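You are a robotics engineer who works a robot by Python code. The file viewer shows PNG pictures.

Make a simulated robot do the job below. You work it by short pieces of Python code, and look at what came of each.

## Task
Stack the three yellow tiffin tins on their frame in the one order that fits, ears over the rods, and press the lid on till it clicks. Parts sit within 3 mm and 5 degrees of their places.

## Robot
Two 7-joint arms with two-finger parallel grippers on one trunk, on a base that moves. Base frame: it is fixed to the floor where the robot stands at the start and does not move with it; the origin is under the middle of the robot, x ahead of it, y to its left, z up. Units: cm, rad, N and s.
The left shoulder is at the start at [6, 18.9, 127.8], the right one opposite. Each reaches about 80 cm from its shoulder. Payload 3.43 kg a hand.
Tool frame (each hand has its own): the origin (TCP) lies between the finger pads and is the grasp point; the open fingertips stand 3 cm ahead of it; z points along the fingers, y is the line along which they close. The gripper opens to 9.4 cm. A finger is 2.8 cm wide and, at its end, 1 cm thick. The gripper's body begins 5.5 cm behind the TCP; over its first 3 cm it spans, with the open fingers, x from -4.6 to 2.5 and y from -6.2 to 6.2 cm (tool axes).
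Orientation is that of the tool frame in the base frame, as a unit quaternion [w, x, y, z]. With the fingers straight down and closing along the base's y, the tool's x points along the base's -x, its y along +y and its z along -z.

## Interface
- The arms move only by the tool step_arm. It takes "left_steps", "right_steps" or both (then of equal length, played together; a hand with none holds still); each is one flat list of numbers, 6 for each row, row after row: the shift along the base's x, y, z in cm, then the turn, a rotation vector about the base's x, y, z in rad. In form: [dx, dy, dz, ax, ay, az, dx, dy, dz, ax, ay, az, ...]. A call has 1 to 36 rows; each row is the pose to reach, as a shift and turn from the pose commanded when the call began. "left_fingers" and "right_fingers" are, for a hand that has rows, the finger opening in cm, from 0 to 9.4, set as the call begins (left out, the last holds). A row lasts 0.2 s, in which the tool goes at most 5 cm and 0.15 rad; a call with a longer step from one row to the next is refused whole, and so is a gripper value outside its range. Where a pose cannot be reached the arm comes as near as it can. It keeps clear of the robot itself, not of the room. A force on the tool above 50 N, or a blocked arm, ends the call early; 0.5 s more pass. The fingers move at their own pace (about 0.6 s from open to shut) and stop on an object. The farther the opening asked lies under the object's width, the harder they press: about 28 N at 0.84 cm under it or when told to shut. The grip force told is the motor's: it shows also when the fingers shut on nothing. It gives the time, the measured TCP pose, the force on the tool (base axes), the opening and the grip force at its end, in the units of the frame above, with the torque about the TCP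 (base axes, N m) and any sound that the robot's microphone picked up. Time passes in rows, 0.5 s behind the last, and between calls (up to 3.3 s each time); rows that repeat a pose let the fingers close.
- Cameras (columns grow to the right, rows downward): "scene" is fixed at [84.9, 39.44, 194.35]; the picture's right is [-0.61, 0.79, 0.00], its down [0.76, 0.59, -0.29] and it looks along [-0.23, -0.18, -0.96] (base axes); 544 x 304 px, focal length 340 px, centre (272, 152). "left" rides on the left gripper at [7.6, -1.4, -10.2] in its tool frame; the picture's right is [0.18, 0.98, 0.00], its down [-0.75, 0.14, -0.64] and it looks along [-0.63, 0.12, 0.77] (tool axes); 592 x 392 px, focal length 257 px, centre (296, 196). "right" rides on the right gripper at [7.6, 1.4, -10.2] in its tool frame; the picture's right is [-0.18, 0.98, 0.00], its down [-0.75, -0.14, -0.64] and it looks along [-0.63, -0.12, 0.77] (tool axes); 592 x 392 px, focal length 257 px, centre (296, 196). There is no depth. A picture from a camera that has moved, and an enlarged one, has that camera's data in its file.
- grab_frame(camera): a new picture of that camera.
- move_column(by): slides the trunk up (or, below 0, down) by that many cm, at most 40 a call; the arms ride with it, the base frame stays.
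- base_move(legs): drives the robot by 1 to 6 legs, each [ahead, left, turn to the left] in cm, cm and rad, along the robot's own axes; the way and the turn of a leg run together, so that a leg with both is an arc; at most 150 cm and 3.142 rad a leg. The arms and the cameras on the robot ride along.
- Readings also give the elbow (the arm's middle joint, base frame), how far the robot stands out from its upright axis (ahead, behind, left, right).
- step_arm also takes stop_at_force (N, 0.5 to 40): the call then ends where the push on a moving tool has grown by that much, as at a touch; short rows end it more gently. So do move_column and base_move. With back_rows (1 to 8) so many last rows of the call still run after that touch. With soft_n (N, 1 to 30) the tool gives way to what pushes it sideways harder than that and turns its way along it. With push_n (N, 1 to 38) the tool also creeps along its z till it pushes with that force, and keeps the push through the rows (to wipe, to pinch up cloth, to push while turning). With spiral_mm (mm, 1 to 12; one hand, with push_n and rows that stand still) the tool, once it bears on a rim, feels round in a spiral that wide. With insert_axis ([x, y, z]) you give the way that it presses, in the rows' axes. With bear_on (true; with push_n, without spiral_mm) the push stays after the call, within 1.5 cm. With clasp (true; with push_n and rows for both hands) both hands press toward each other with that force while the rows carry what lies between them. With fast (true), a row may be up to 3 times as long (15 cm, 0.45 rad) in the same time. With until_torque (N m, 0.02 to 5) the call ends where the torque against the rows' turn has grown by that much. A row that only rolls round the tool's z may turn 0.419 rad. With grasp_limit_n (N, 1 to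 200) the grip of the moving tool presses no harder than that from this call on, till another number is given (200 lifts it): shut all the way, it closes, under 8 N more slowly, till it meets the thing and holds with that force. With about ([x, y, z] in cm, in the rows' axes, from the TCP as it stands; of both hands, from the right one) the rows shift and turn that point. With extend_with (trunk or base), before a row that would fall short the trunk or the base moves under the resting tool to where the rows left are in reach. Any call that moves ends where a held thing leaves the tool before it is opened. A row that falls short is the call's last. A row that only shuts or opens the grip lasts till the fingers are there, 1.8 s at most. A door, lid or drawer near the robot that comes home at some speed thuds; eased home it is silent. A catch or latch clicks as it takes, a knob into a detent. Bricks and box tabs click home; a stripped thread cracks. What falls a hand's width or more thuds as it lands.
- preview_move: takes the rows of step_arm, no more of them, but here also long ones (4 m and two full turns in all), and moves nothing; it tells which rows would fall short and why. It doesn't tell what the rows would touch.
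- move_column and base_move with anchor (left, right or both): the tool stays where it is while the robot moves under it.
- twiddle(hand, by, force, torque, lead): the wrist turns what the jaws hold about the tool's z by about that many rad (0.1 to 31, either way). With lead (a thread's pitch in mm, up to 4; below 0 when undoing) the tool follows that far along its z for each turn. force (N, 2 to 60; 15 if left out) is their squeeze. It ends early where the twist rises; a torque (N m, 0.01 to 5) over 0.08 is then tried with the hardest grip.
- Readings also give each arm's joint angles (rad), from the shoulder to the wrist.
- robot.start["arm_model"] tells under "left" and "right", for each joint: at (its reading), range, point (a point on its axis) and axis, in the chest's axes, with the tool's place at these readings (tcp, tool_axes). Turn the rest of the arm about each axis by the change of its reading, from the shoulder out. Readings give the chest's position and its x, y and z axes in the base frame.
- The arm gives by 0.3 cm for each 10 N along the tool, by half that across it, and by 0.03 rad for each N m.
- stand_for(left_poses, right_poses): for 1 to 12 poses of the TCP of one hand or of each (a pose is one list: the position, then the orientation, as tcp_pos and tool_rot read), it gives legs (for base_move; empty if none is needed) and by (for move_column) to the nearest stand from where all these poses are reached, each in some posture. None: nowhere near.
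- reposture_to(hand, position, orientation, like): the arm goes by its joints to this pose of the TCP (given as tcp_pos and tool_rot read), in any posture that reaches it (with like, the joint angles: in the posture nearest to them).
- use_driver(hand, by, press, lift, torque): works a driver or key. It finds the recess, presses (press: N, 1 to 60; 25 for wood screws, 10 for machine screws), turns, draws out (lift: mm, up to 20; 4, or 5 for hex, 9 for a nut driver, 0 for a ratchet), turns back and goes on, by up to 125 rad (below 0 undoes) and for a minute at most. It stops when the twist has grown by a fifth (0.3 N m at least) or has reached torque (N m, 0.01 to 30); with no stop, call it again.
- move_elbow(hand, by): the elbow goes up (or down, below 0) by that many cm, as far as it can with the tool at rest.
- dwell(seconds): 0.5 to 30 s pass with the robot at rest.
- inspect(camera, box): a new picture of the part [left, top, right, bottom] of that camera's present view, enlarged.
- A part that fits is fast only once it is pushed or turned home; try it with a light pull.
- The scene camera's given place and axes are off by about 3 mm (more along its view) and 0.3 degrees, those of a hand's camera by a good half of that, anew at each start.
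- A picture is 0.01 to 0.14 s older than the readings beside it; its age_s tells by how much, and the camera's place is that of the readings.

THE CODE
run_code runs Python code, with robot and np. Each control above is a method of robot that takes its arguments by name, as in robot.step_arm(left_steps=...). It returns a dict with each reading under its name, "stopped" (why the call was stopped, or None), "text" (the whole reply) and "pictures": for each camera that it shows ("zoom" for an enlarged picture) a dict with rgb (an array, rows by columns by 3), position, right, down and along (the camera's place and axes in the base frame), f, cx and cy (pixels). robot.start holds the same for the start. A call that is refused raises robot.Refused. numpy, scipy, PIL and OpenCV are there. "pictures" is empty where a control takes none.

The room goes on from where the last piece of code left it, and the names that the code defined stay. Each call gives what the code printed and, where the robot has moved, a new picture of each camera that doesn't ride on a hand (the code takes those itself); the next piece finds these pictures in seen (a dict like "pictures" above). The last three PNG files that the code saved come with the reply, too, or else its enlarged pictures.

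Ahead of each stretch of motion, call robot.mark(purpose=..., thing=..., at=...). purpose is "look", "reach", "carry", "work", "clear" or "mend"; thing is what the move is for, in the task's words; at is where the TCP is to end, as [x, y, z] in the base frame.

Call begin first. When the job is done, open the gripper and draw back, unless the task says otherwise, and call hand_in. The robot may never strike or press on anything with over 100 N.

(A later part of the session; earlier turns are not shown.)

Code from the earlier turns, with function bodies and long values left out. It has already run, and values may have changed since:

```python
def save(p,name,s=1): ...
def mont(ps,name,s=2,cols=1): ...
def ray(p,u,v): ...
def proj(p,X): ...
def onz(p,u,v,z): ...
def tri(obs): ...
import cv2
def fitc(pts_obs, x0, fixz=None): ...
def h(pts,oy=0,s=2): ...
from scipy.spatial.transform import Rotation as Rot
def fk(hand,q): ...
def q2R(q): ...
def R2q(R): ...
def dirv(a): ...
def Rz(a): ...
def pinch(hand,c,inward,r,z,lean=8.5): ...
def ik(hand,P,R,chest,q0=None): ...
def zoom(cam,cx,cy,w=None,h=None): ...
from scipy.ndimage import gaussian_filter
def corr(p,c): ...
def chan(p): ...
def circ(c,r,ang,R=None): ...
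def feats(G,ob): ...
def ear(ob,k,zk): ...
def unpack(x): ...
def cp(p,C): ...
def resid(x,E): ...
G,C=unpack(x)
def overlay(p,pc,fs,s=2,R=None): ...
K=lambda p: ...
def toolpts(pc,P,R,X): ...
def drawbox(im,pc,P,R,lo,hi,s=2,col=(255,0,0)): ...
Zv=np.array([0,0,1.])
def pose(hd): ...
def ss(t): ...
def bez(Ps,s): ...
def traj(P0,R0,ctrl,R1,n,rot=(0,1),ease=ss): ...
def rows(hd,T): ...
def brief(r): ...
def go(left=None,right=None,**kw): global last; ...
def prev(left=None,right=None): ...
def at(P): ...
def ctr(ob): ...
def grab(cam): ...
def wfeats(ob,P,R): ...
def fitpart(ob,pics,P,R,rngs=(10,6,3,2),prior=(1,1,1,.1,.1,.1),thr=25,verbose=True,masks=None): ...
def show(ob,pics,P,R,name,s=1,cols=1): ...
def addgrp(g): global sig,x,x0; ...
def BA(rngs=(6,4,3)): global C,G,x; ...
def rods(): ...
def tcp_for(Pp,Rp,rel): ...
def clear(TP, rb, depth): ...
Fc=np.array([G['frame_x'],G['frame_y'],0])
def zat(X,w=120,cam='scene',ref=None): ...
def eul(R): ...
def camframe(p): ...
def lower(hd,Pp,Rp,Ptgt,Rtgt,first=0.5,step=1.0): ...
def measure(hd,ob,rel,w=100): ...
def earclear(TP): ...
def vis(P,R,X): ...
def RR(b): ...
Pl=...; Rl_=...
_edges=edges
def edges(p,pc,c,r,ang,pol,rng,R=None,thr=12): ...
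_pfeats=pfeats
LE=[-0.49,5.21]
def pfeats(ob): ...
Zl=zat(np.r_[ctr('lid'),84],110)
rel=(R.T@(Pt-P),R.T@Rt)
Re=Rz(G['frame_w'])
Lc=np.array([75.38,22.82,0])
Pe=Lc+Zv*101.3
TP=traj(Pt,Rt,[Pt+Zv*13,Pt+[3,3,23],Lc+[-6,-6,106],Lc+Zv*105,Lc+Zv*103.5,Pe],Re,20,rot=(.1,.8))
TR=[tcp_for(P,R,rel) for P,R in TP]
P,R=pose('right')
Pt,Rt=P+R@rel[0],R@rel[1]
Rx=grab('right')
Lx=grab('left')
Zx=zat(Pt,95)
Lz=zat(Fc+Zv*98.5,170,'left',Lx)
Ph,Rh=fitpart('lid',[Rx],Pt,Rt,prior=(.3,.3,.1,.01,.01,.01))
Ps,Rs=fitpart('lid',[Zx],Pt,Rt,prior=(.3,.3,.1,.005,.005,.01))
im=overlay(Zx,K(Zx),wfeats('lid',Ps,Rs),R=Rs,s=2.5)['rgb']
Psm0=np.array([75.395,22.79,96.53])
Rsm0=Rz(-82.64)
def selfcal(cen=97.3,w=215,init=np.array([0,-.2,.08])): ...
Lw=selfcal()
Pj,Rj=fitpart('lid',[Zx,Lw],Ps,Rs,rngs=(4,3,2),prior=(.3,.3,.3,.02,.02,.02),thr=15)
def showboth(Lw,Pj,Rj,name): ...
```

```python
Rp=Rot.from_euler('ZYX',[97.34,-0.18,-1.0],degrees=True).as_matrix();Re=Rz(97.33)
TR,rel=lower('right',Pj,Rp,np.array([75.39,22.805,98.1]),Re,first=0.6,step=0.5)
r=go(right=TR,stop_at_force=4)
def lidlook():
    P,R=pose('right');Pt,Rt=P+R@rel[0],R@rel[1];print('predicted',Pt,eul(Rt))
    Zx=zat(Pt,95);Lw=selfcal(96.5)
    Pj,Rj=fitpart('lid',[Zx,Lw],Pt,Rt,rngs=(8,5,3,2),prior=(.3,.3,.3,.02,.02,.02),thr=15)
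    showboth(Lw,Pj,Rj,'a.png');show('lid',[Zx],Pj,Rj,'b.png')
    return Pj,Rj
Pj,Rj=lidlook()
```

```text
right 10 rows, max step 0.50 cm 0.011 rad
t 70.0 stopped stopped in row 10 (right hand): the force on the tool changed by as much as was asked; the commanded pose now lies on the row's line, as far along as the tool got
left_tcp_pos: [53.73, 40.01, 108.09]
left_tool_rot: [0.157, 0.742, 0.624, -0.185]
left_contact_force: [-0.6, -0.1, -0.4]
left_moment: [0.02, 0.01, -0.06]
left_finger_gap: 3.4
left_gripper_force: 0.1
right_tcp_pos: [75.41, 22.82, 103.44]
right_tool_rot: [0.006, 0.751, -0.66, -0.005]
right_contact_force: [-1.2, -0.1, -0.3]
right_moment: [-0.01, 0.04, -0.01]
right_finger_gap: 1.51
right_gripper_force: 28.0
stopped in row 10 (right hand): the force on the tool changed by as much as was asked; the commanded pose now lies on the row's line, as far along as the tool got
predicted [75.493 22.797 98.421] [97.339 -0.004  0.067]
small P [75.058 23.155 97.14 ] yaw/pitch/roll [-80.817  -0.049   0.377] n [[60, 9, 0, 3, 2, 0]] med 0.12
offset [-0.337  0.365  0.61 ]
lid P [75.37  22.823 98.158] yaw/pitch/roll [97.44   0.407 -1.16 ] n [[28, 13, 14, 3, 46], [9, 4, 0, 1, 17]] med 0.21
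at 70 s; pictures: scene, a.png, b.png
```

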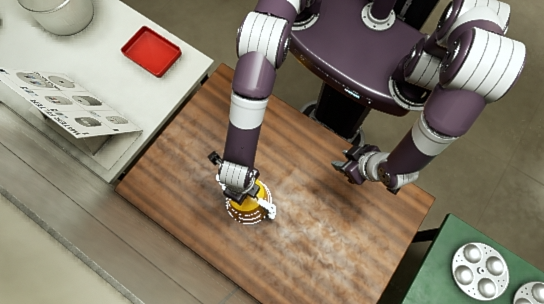

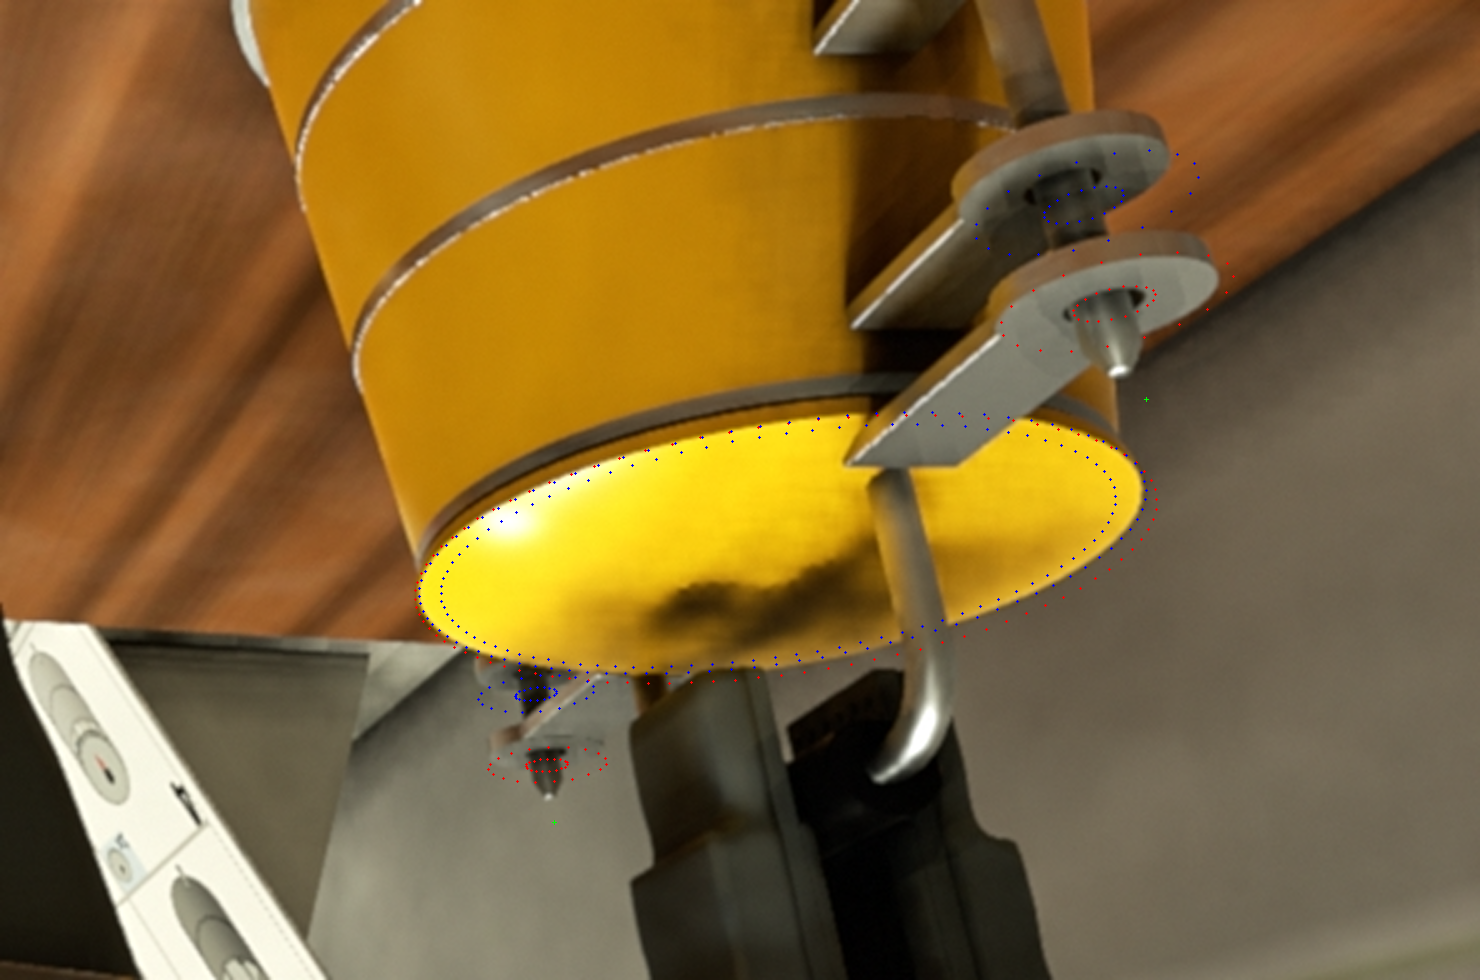

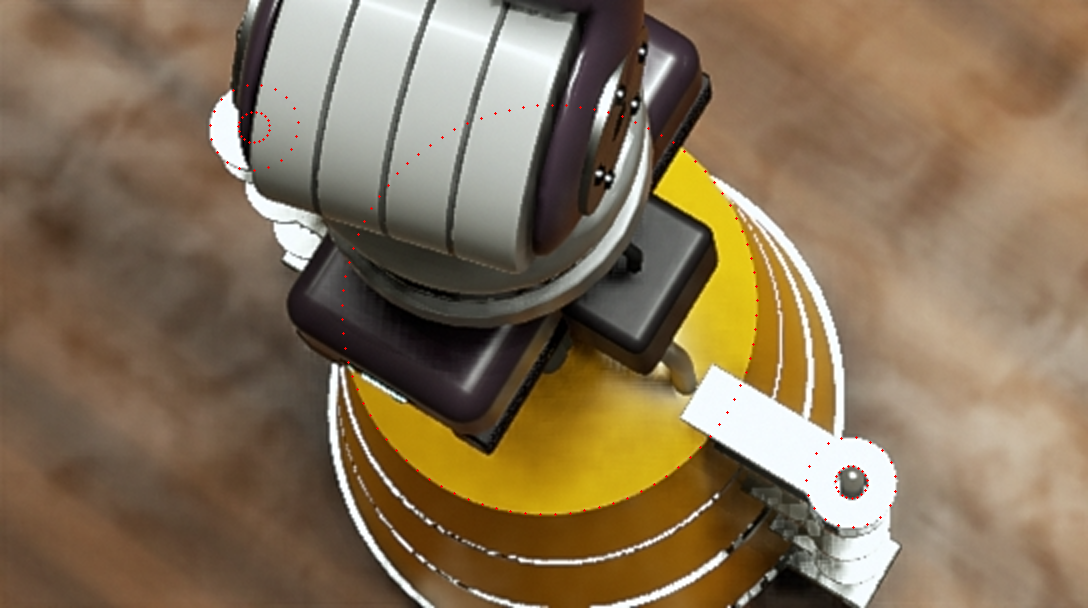

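```python
def lidlook(off=np.array([0.007,-0.164,-0.137])):
    P,R=pose('right');Pt,Rt=P+R@rel[0],R@rel[1];print('predicted',Pt,eul(Rt))
    Lx=grab('left');Zx=zat(Fc+Zv*98,95);Lw=zat(Fc+Zv*96.5,215,'left',Lx)
    tips=[]
    Lw['position']=np.array(Lw['position'])-off
    Pj,Rj=fitpart('lid',[Zx,Lw],np.array([75.39,22.8,98.35]),Re,rngs=(6,4,3,2),prior=(.3,.3,.3,.02,.02,.02),thr=15)
    showboth(Lw,Pj,Rj,'a.png');show('lid',[Zx],Pj,Rj,'b.png')
    Lq=zat(Fc+[-3,3,97.6],98.7,'left',Lx)
    return Pj,Rj,Lw,Lq
A0=lidlook()
P0,R0=pose('right');Ptouch=P0.copy()
robot.mark(purpose='work',thing='lid',at=at(P0-Zv*0.2))
r=go(right=[(P0-Zv*0.15*i,R0) for i in range(1,8)],stop_at_force=28)
print(r['text'])
A1=lidlook()
mont([A0[3],A1[3]],'c.png',2)
```

```text
predicted [75.493 22.797 98.421] [97.339 -0.004  0.067]
lid P [75.384 22.841 98.483] yaw/pitch/roll [97.291 -0.075  0.114] n [[27, 12, 16, 3, 45], [29, 10, 0, 12, 59]] med 0.24
right 7 rows, max step 0.15 cm 0.000 rad
t 71.6 stopped None
left_tcp_pos: [53.37, 39.9, 108.22]
left_tool_rot: [0.157, 0.743, 0.624, -0.185]
left_contact_force: [0.7, 0.1, 0.3]
left_moment: [0.02, -0.01, -0.04]
left_finger_gap: 3.4
left_gripper_force: 0.1
right_tcp_pos: [75.42, 22.84, 103.4]
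right_tool_rot: [0.005, 0.75, -0.661, -0.005]
right_contact_force: [-2.6, -2.2, 22.0]
right_moment: [-0.14, 0.19, 0.01]
right_finger_gap: 1.51
right_gripper_force: 28.2
heard: snap
time_s: 71.6
left_tcp_pos: [53.37, 39.9, 108.22]
left_tool_rot: [0.157, 0.743, 0.624, -0.185]
left_contact_force: [0.7, 0.1, 0.3]
left_moment: [0.02, -0.01, -0.04]
left_finger_gap: 3.4
left_gripper_force: 0.1
left_joint angles: [0.269, 0.122, 0.731, 2.042, 0.805, 0.634, -2.758]
left_elbow: [45.68, 46.87, 151.64]
right_tcp_pos: [75.42, 22.84, 103.4]
right_tool_rot: [0.005, 0.75, -0.661, -0.005]
right_contact_force: [-2.6, -2.2, 22.0]
right_moment: [-0.14, 0.19, 0.01]
right_finger_gap: 1.51
right_gripper_force: 28.2
right_joint angles: [-0.375, 0.871, 0.321, 1.183, 0.005, 0.782, -1.33]
right_elbow: [55.87, 15.11, 141.04]
right joints allow a turn about the tool's z of: [4.189, -1.571]
trunk travel left (down, up): [-85.2, 13.8]
robot x, y, heading: [24.05, 23.59, -0.002]
stands out: [57.1, 25.3, 31.9, 27.3]
chest position: [23.75, 23.69, 128.03]
chest axes: [[1.0, -0.0031, 0.0007], [0.0031, 1.0, -0.0004], [-0.0007, 0.0004, 1.0]]
heard: snap
predicted [75.509 22.824 98.381] [97.177 -0.079 -0.019]
lid P [75.416 22.902 98.553] yaw/pitch/roll [97.264  0.079 -0.114] n [[28, 11, 18, 3, 48], [28, 10, 2, 11, 56]] med 0.3
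at 72 s; pictures: scene, a.png, b.png, c.png
```

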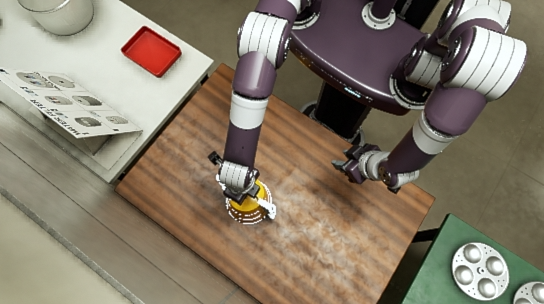

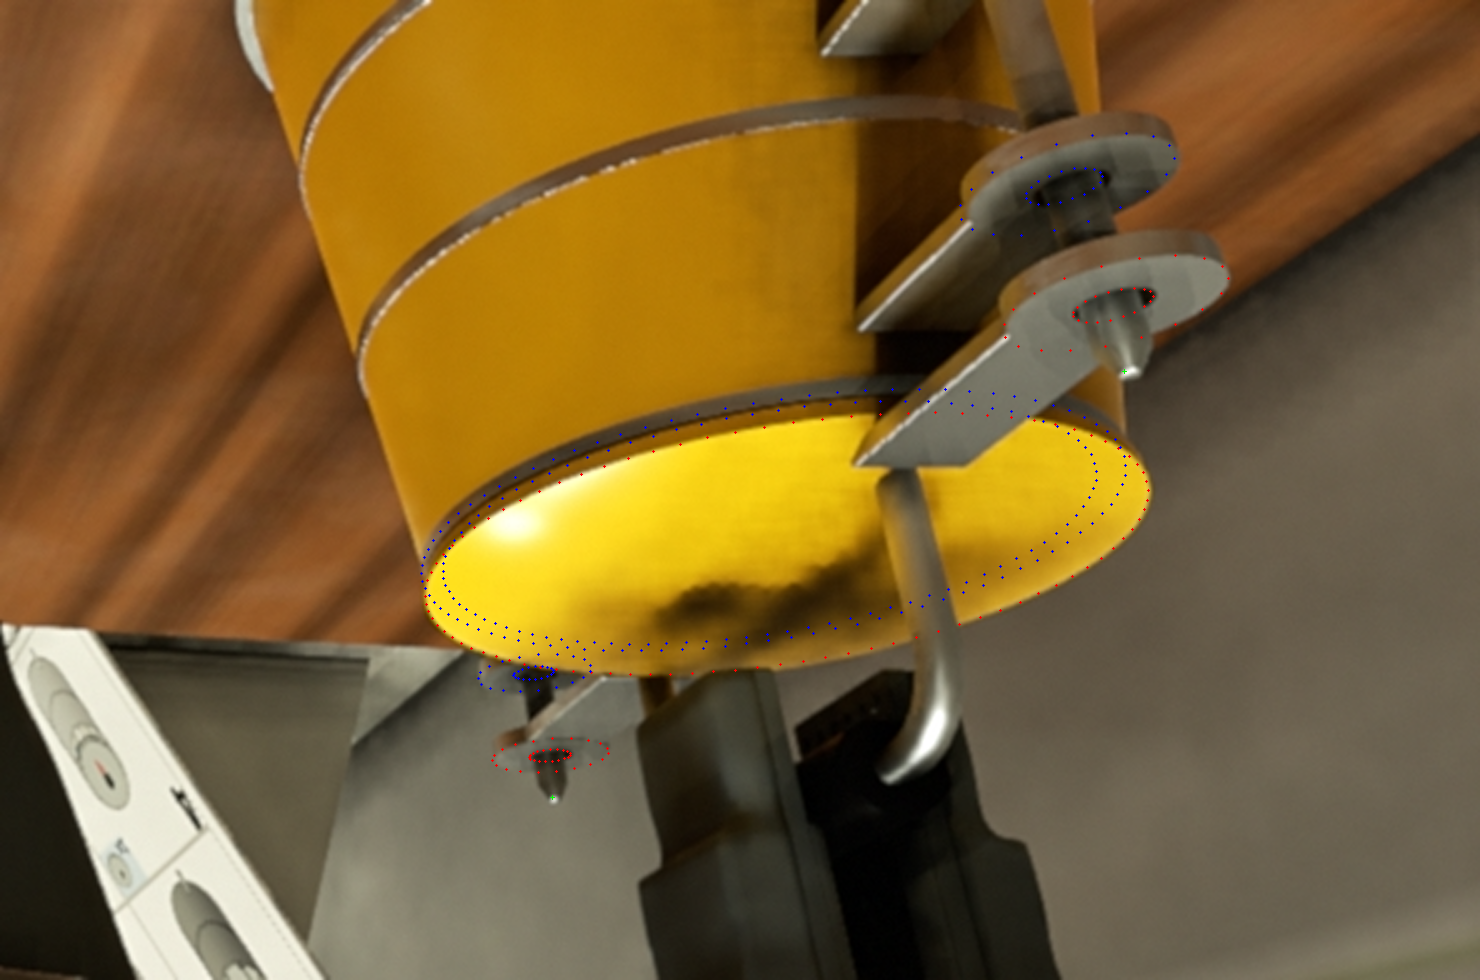

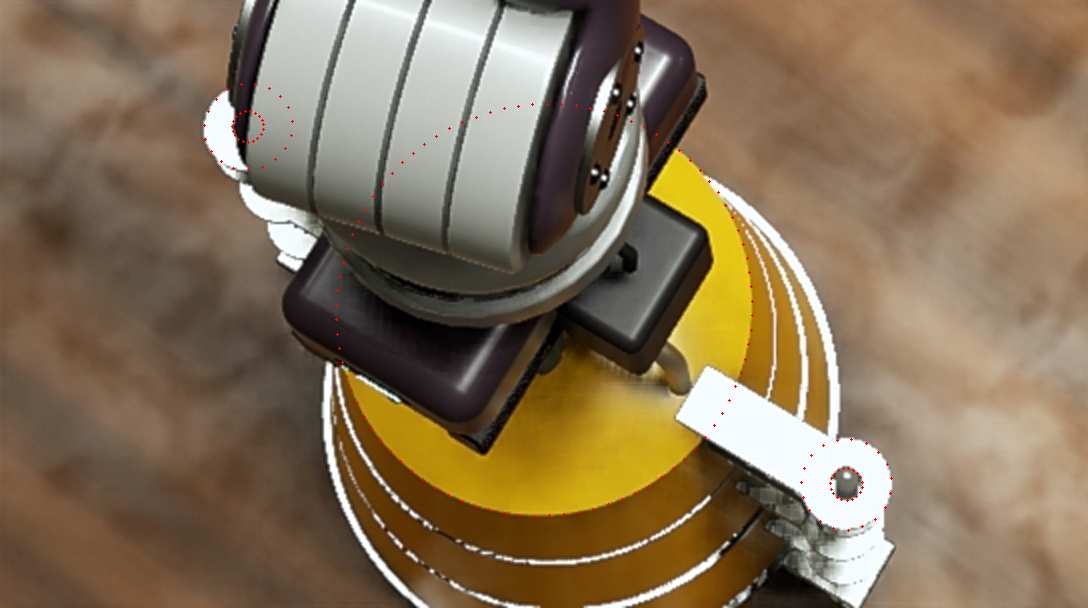

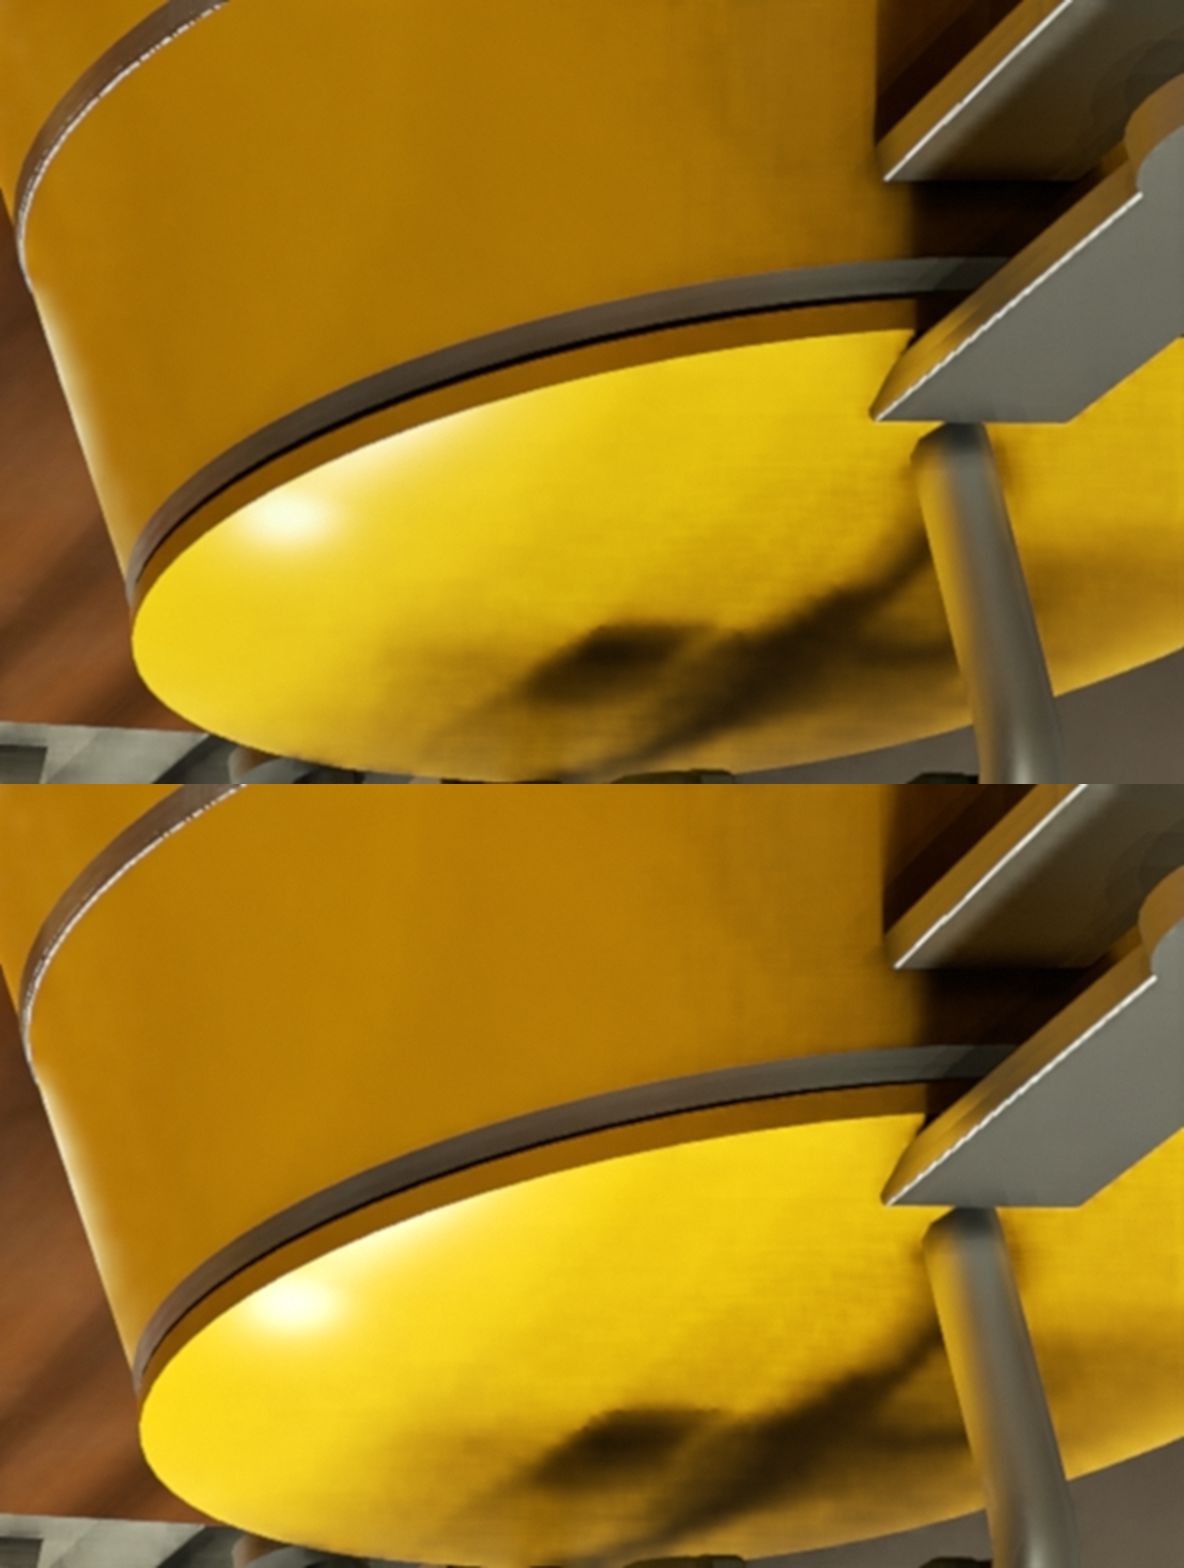

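```python
P0,R0=pose('right')
robot.mark(purpose='work',thing='lid',at=at(P0+Zv*0.1))
r=go(right=[(P0+Zv*d,R0) for d in (0.4,0.8,1.05,1.2,1.28,1.28,1.28)])
A2=lidlook()
mont([A1[3],A2[3]],'c.png',2)
```

```text
right 7 rows, max step 0.40 cm 0.000 rad
t 73.1 stopped None
left_tcp_pos: [53.65, 40.08, 108.11]
left_tool_rot: [0.156, 0.743, 0.624, -0.186]
left_contact_force: [0.5, -0.5, 0.2]
left_mean force: [-0.12, 0.14, -0.3]
left_moment: [-0.01, -0.04, -0.01]
left_finger_gap: 3.4
left_gripper_force: 0.2
right_tcp_pos: [75.36, 22.84, 103.43]
right_tool_rot: [0.007, 0.752, -0.659, -0.006]
right_contact_force: [-0.6, 0.0, -9.4]
right_mean force: [-0.51, -0.13, -8.77]
right_moment: [0.0, 0.0, 0.0]
right_finger_gap: 1.52
right_gripper_force: 28.0
predicted [75.429 22.817 98.411] [97.501 -0.016  0.229]
lid P [75.336 22.762 98.439] yaw/pitch/roll [97.262 -0.05  -0.074] n [[11, 5, 10, 3, 20], [26, 10, 1, 10, 60]] med 0.23
at 73 s; pictures: scene, a.png, b.png, c.png
```

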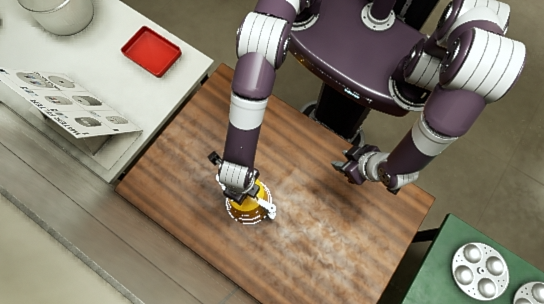

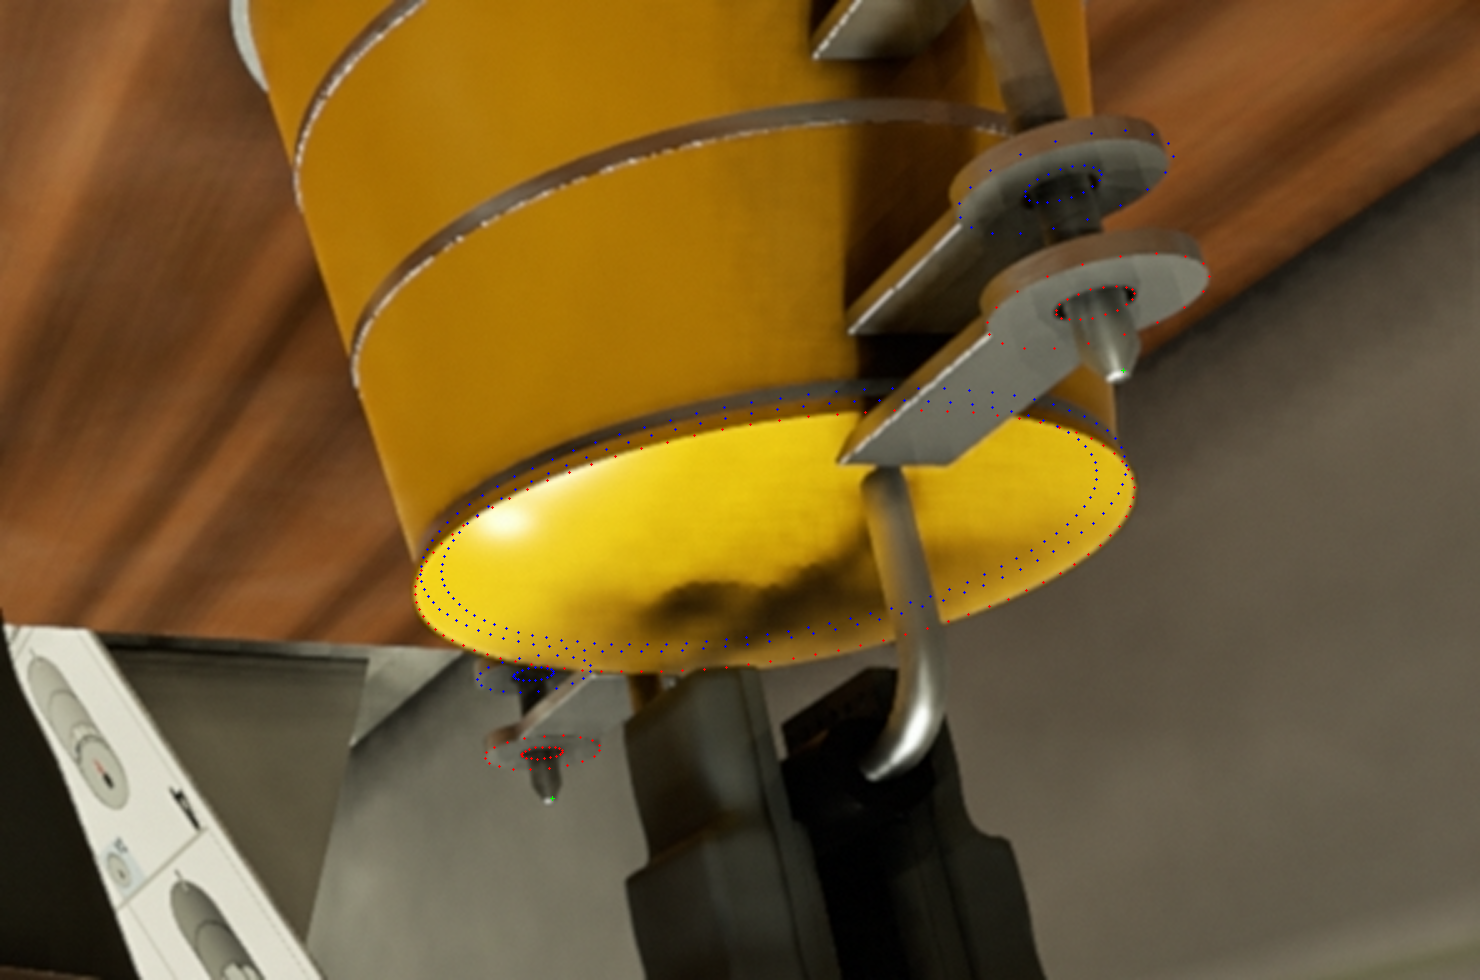

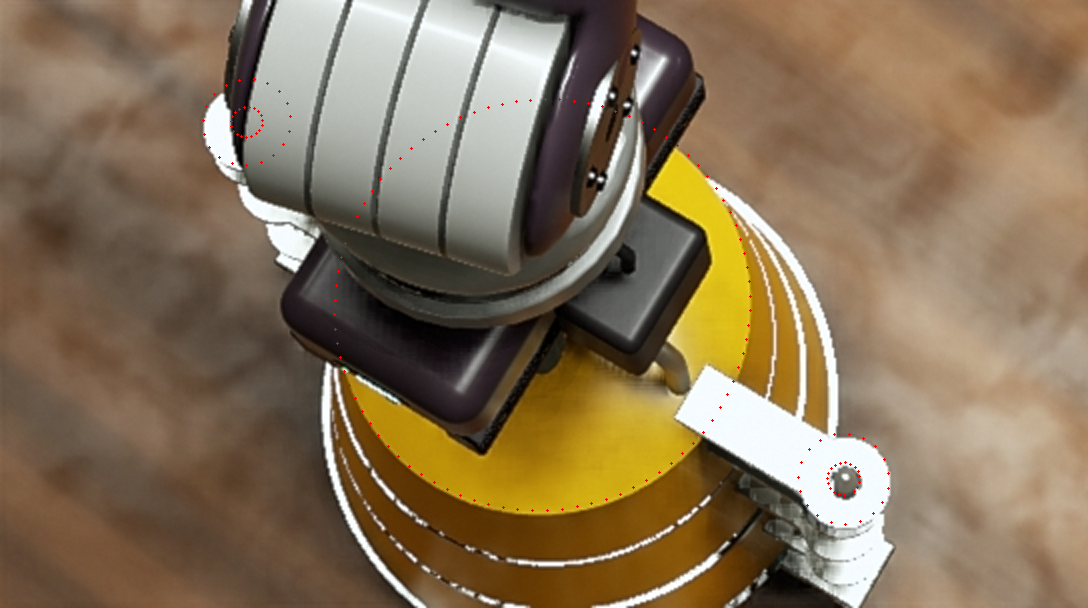

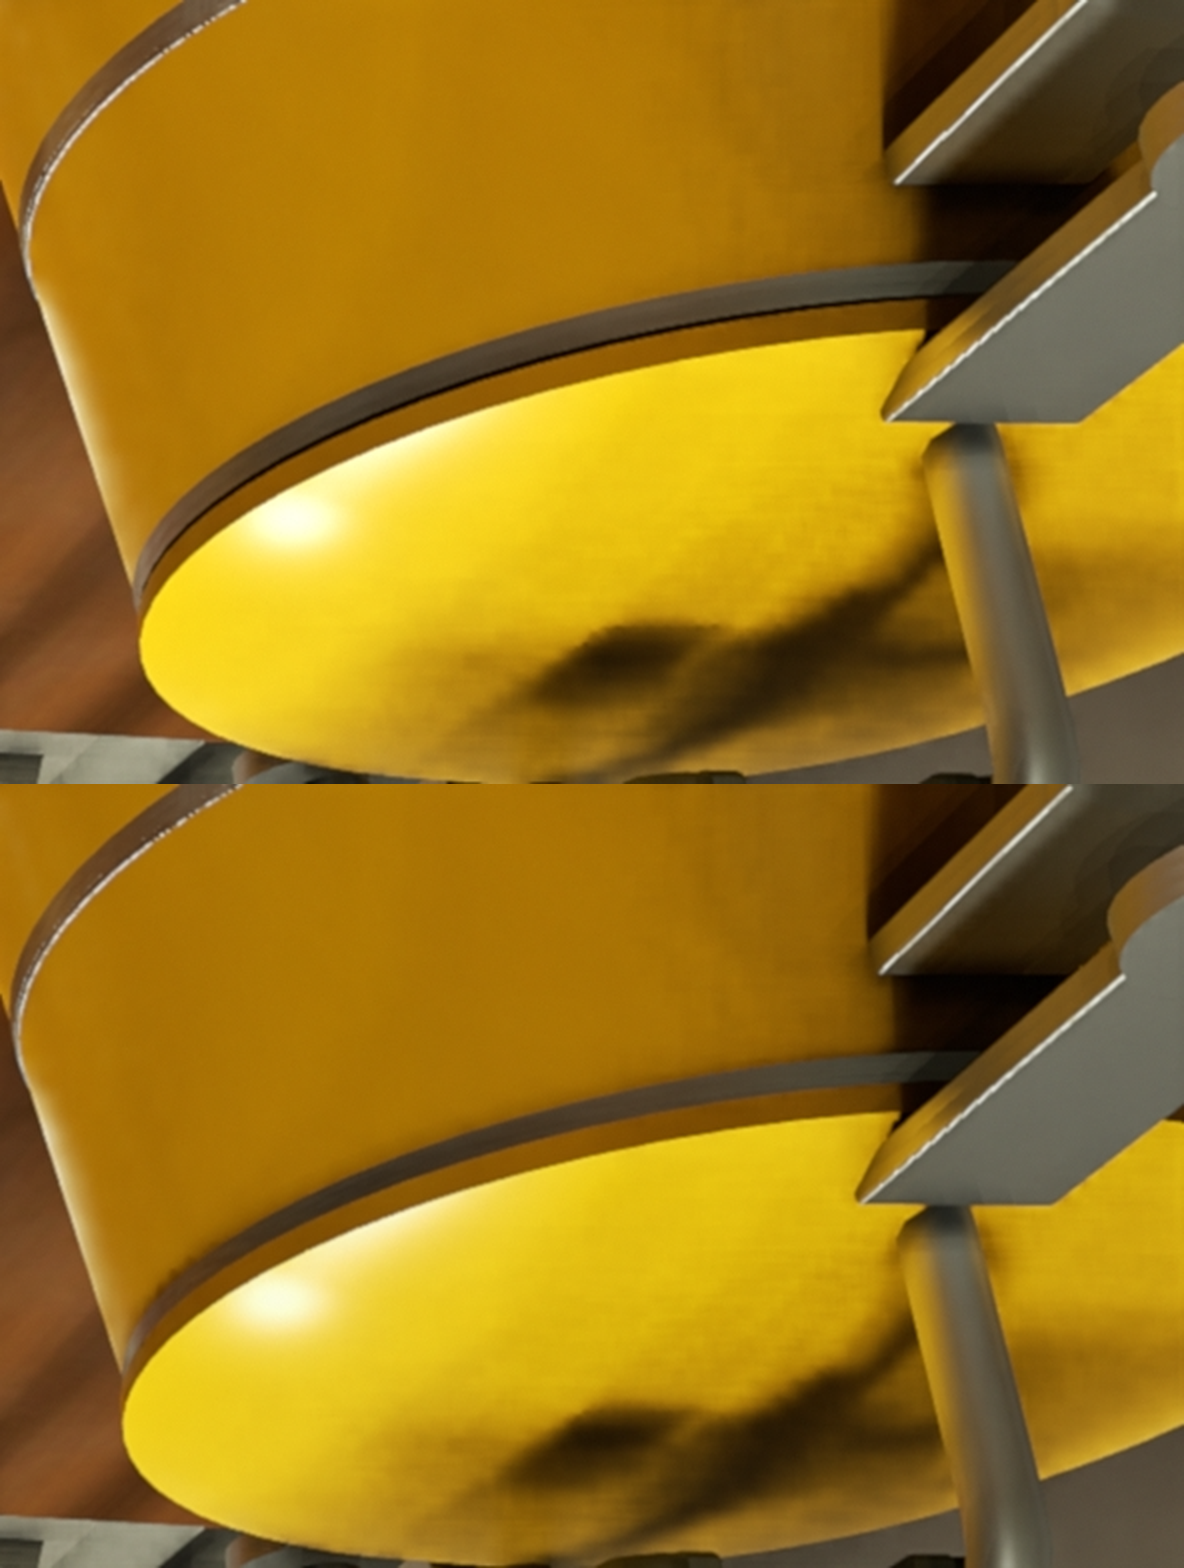

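```python
P0,R0=pose('right');Pr=np.array([57,6,112.])
robot.mark(purpose='clear',thing='lid',at=at(Pr))
r=go(right=[(P0-Zv*0.35,R0)])
r=go(right=[pose('right')],right_fingers=5.0)
P0,R0=pose('right')
TR=traj(P0,R0,[P0+Zv*7,P0+[-2,-1,9],Pr+[5,5,0],Pr],Rz(-25)@R0,13,rot=(.4,1))
for P,R in TR: print(P)
t=prev(right=TR)
if 'every row is in reach' in t:
    r=go(right=TR)
    Lx=grab('left');Zx=zat(Fc+Zv*96,95);Lw=zat(Fc+Zv*92,290,'left',Lx)
    Pf,Rf=fitpart('lid',[Zx],np.array([75.39,22.8,98.43]),Re,rngs=(6,4,3,2),prior=(.3,.3,.05,.005,.005,.02),thr=15)
    print('frame',Fc,G['frame_w'])
    im=overlay(Zx,K(Zx),wfeats('lid',Pf,Rf),R=Rf,s=2.5)['rgb']
    for t in rods():
        u,v=proj(K(Zx),t)*2.5;cv2.drawMarker(im,(int(u),int(v)),(0,255,0),cv2.MARKER_CROSS,5,1)
    save({'rgb':im},'a.png');save({'rgb':np.asarray(Lw['rgb'])[::-1,::-1]},'b.png',2)
    save(grab('scene'),'c.png',2)
```

```text
right 1 rows, max step 0.35 cm 0.000 rad
t 73.6 stopped None
left_tcp_pos: [53.54, 40.06, 108.16]
left_tool_rot: [0.157, 0.742, 0.624, -0.185]
left_contact_force: [0.7, -0.6, 0.3]
left_moment: [0.01, 0.03, 0.01]
left_finger_gap: 3.4
left_gripper_force: 0.0
right_tcp_pos: [75.39, 22.85, 103.42]
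right_tool_rot: [0.006, 0.751, -0.66, -0.006]
right_contact_force: [-0.6, 0.2, -3.3]
right_moment: [-0.06, 0.04, -0.02]
right_finger_gap: 1.51
right_gripper_force: 28.1
right 1 rows, max step 0.00 cm 0.000 rad
t 74.2 stopped None
left_tcp_pos: [53.58, 40.07, 108.13]
left_tool_rot: [0.157, 0.742, 0.624, -0.185]
left_contact_force: [-0.6, 0.1, -0.4]
left_mean force: [0.23, 0.06, -0.02]
left_moment: [-0.03, 0.0, -0.01]
left_finger_gap: 3.4
left_gripper_force: 0.0
right_tcp_pos: [75.33, 22.89, 103.4]
right_tool_rot: [0.006, 0.751, -0.66, -0.006]
right_contact_force: [-0.3, 0.0, 0.7]
right_mean force: [-0.73, -0.07, -1.22]
right_moment: [0.0, 0.01, 0.0]
right_finger_gap: 5.01
right_gripper_force: 0.1
[ 75.326  22.888 103.863]
[ 75.274  22.857 105.065]
[ 75.046  22.701 106.663]
[ 74.441  22.239 108.312]
[ 73.242  21.251 109.749]
[ 71.323  19.581 110.824]
[ 68.739  17.245 111.508]
[ 65.757  14.473 111.861]
[ 62.79   11.654 111.994]
[ 60.251   9.202 112.016]
[ 58.413   7.402 112.007]
[ 57.347   6.347 112.001]
[ 57.   6. 112.]
right 13 rows, max step 4.09 cm 0.072 rad
every row is in reach
right 13 rows, max step 4.09 cm 0.072 rad
t 77.3 stopped None
left_tcp_pos: [53.57, 40.01, 108.14]
left_tool_rot: [0.157, 0.742, 0.624, -0.185]
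left_contact_force: [-0.7, 0.1, 0.2]
left_moment: [-0.02, -0.02, -0.02]
left_finger_gap: 3.4
left_gripper_force: 0.1
right_tcp_pos: [57.16, 5.94, 111.93]
right_tool_rot: [-0.003, -0.589, 0.808, 0.009]
right_contact_force: [-0.2, 0.1, -0.3]
right_moment: [-0.03, 0.02, 0.02]
right_finger_gap: 5.01
right_gripper_force: 0.1
lid P [75.424 22.856 98.39 ] yaw/pitch/roll [97.333  0.062 -0.801] n [[26, 12, 30, 9, 75]] med 0.14
frame [75.367 22.838  0.   ] 97.30056115062956
at 77 s; pictures: scene, a.png, b.png, c.png
```

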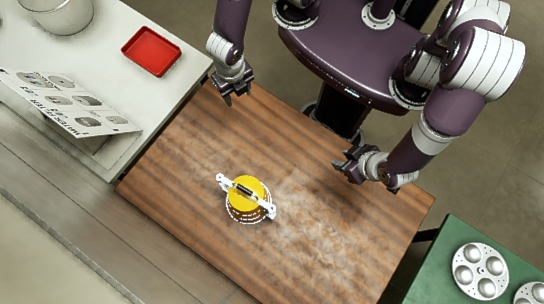

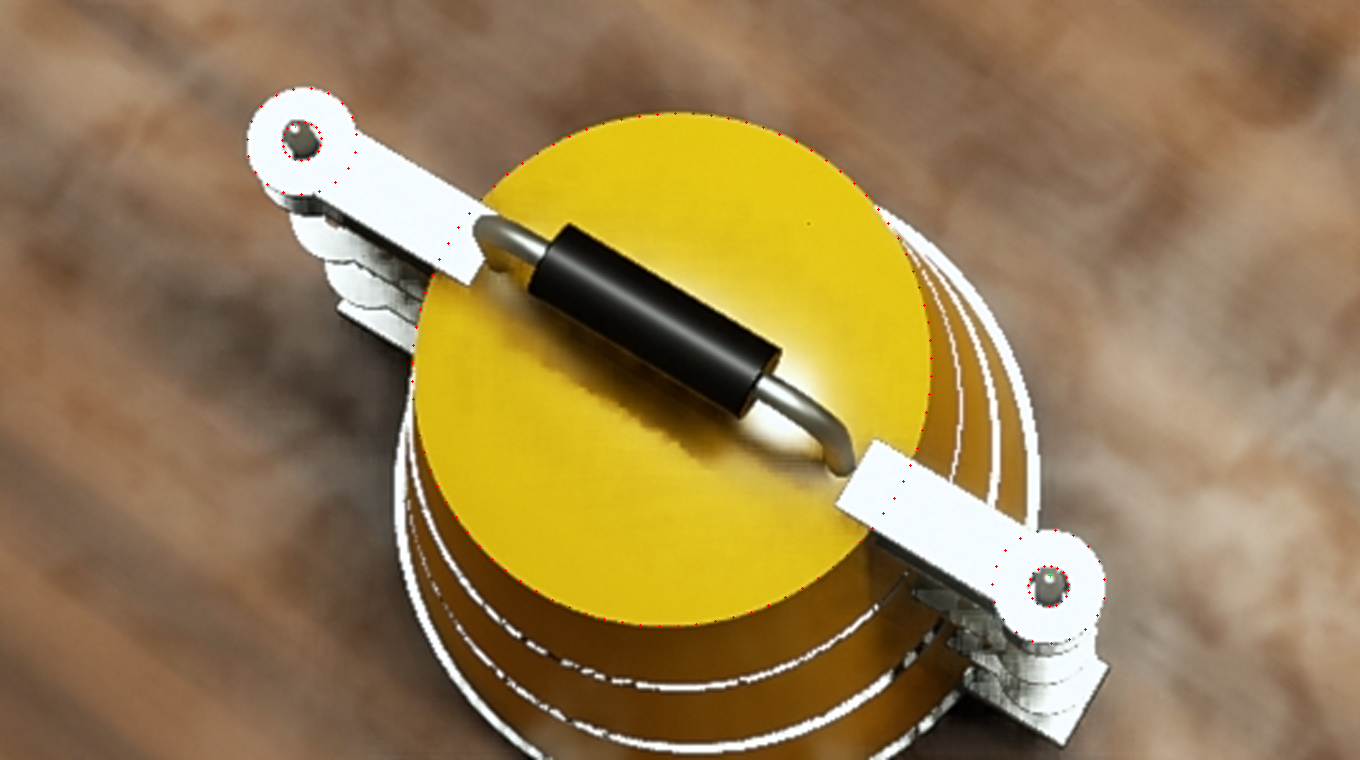

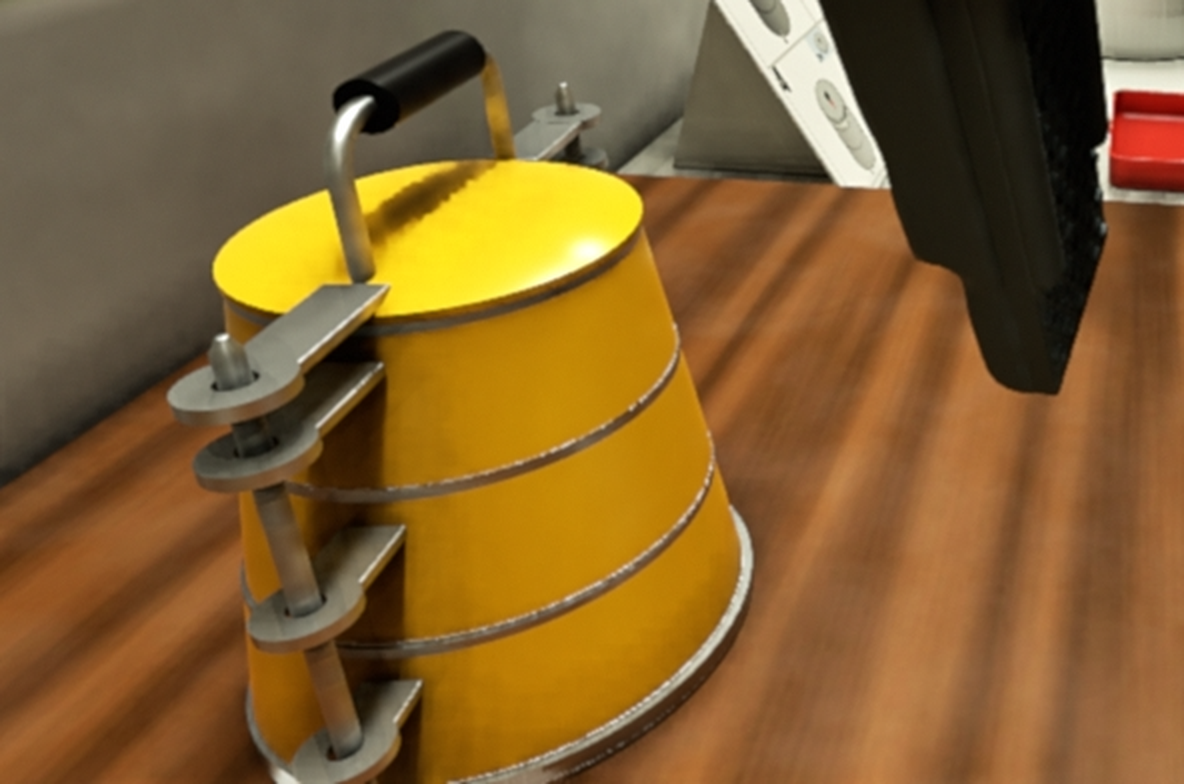

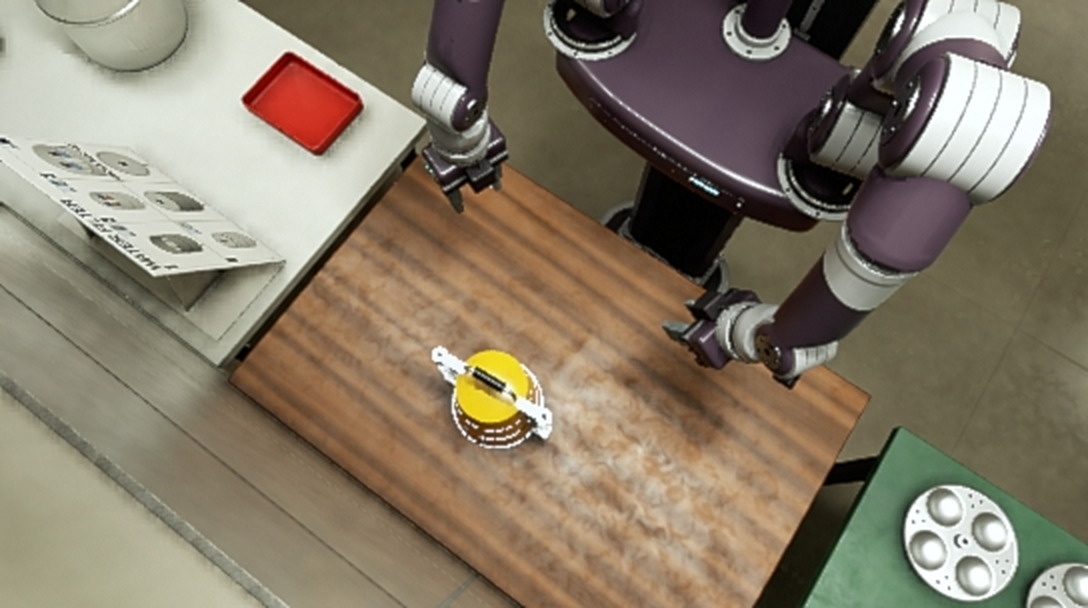

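Request:
hand_in()

```text
Handed in.
```

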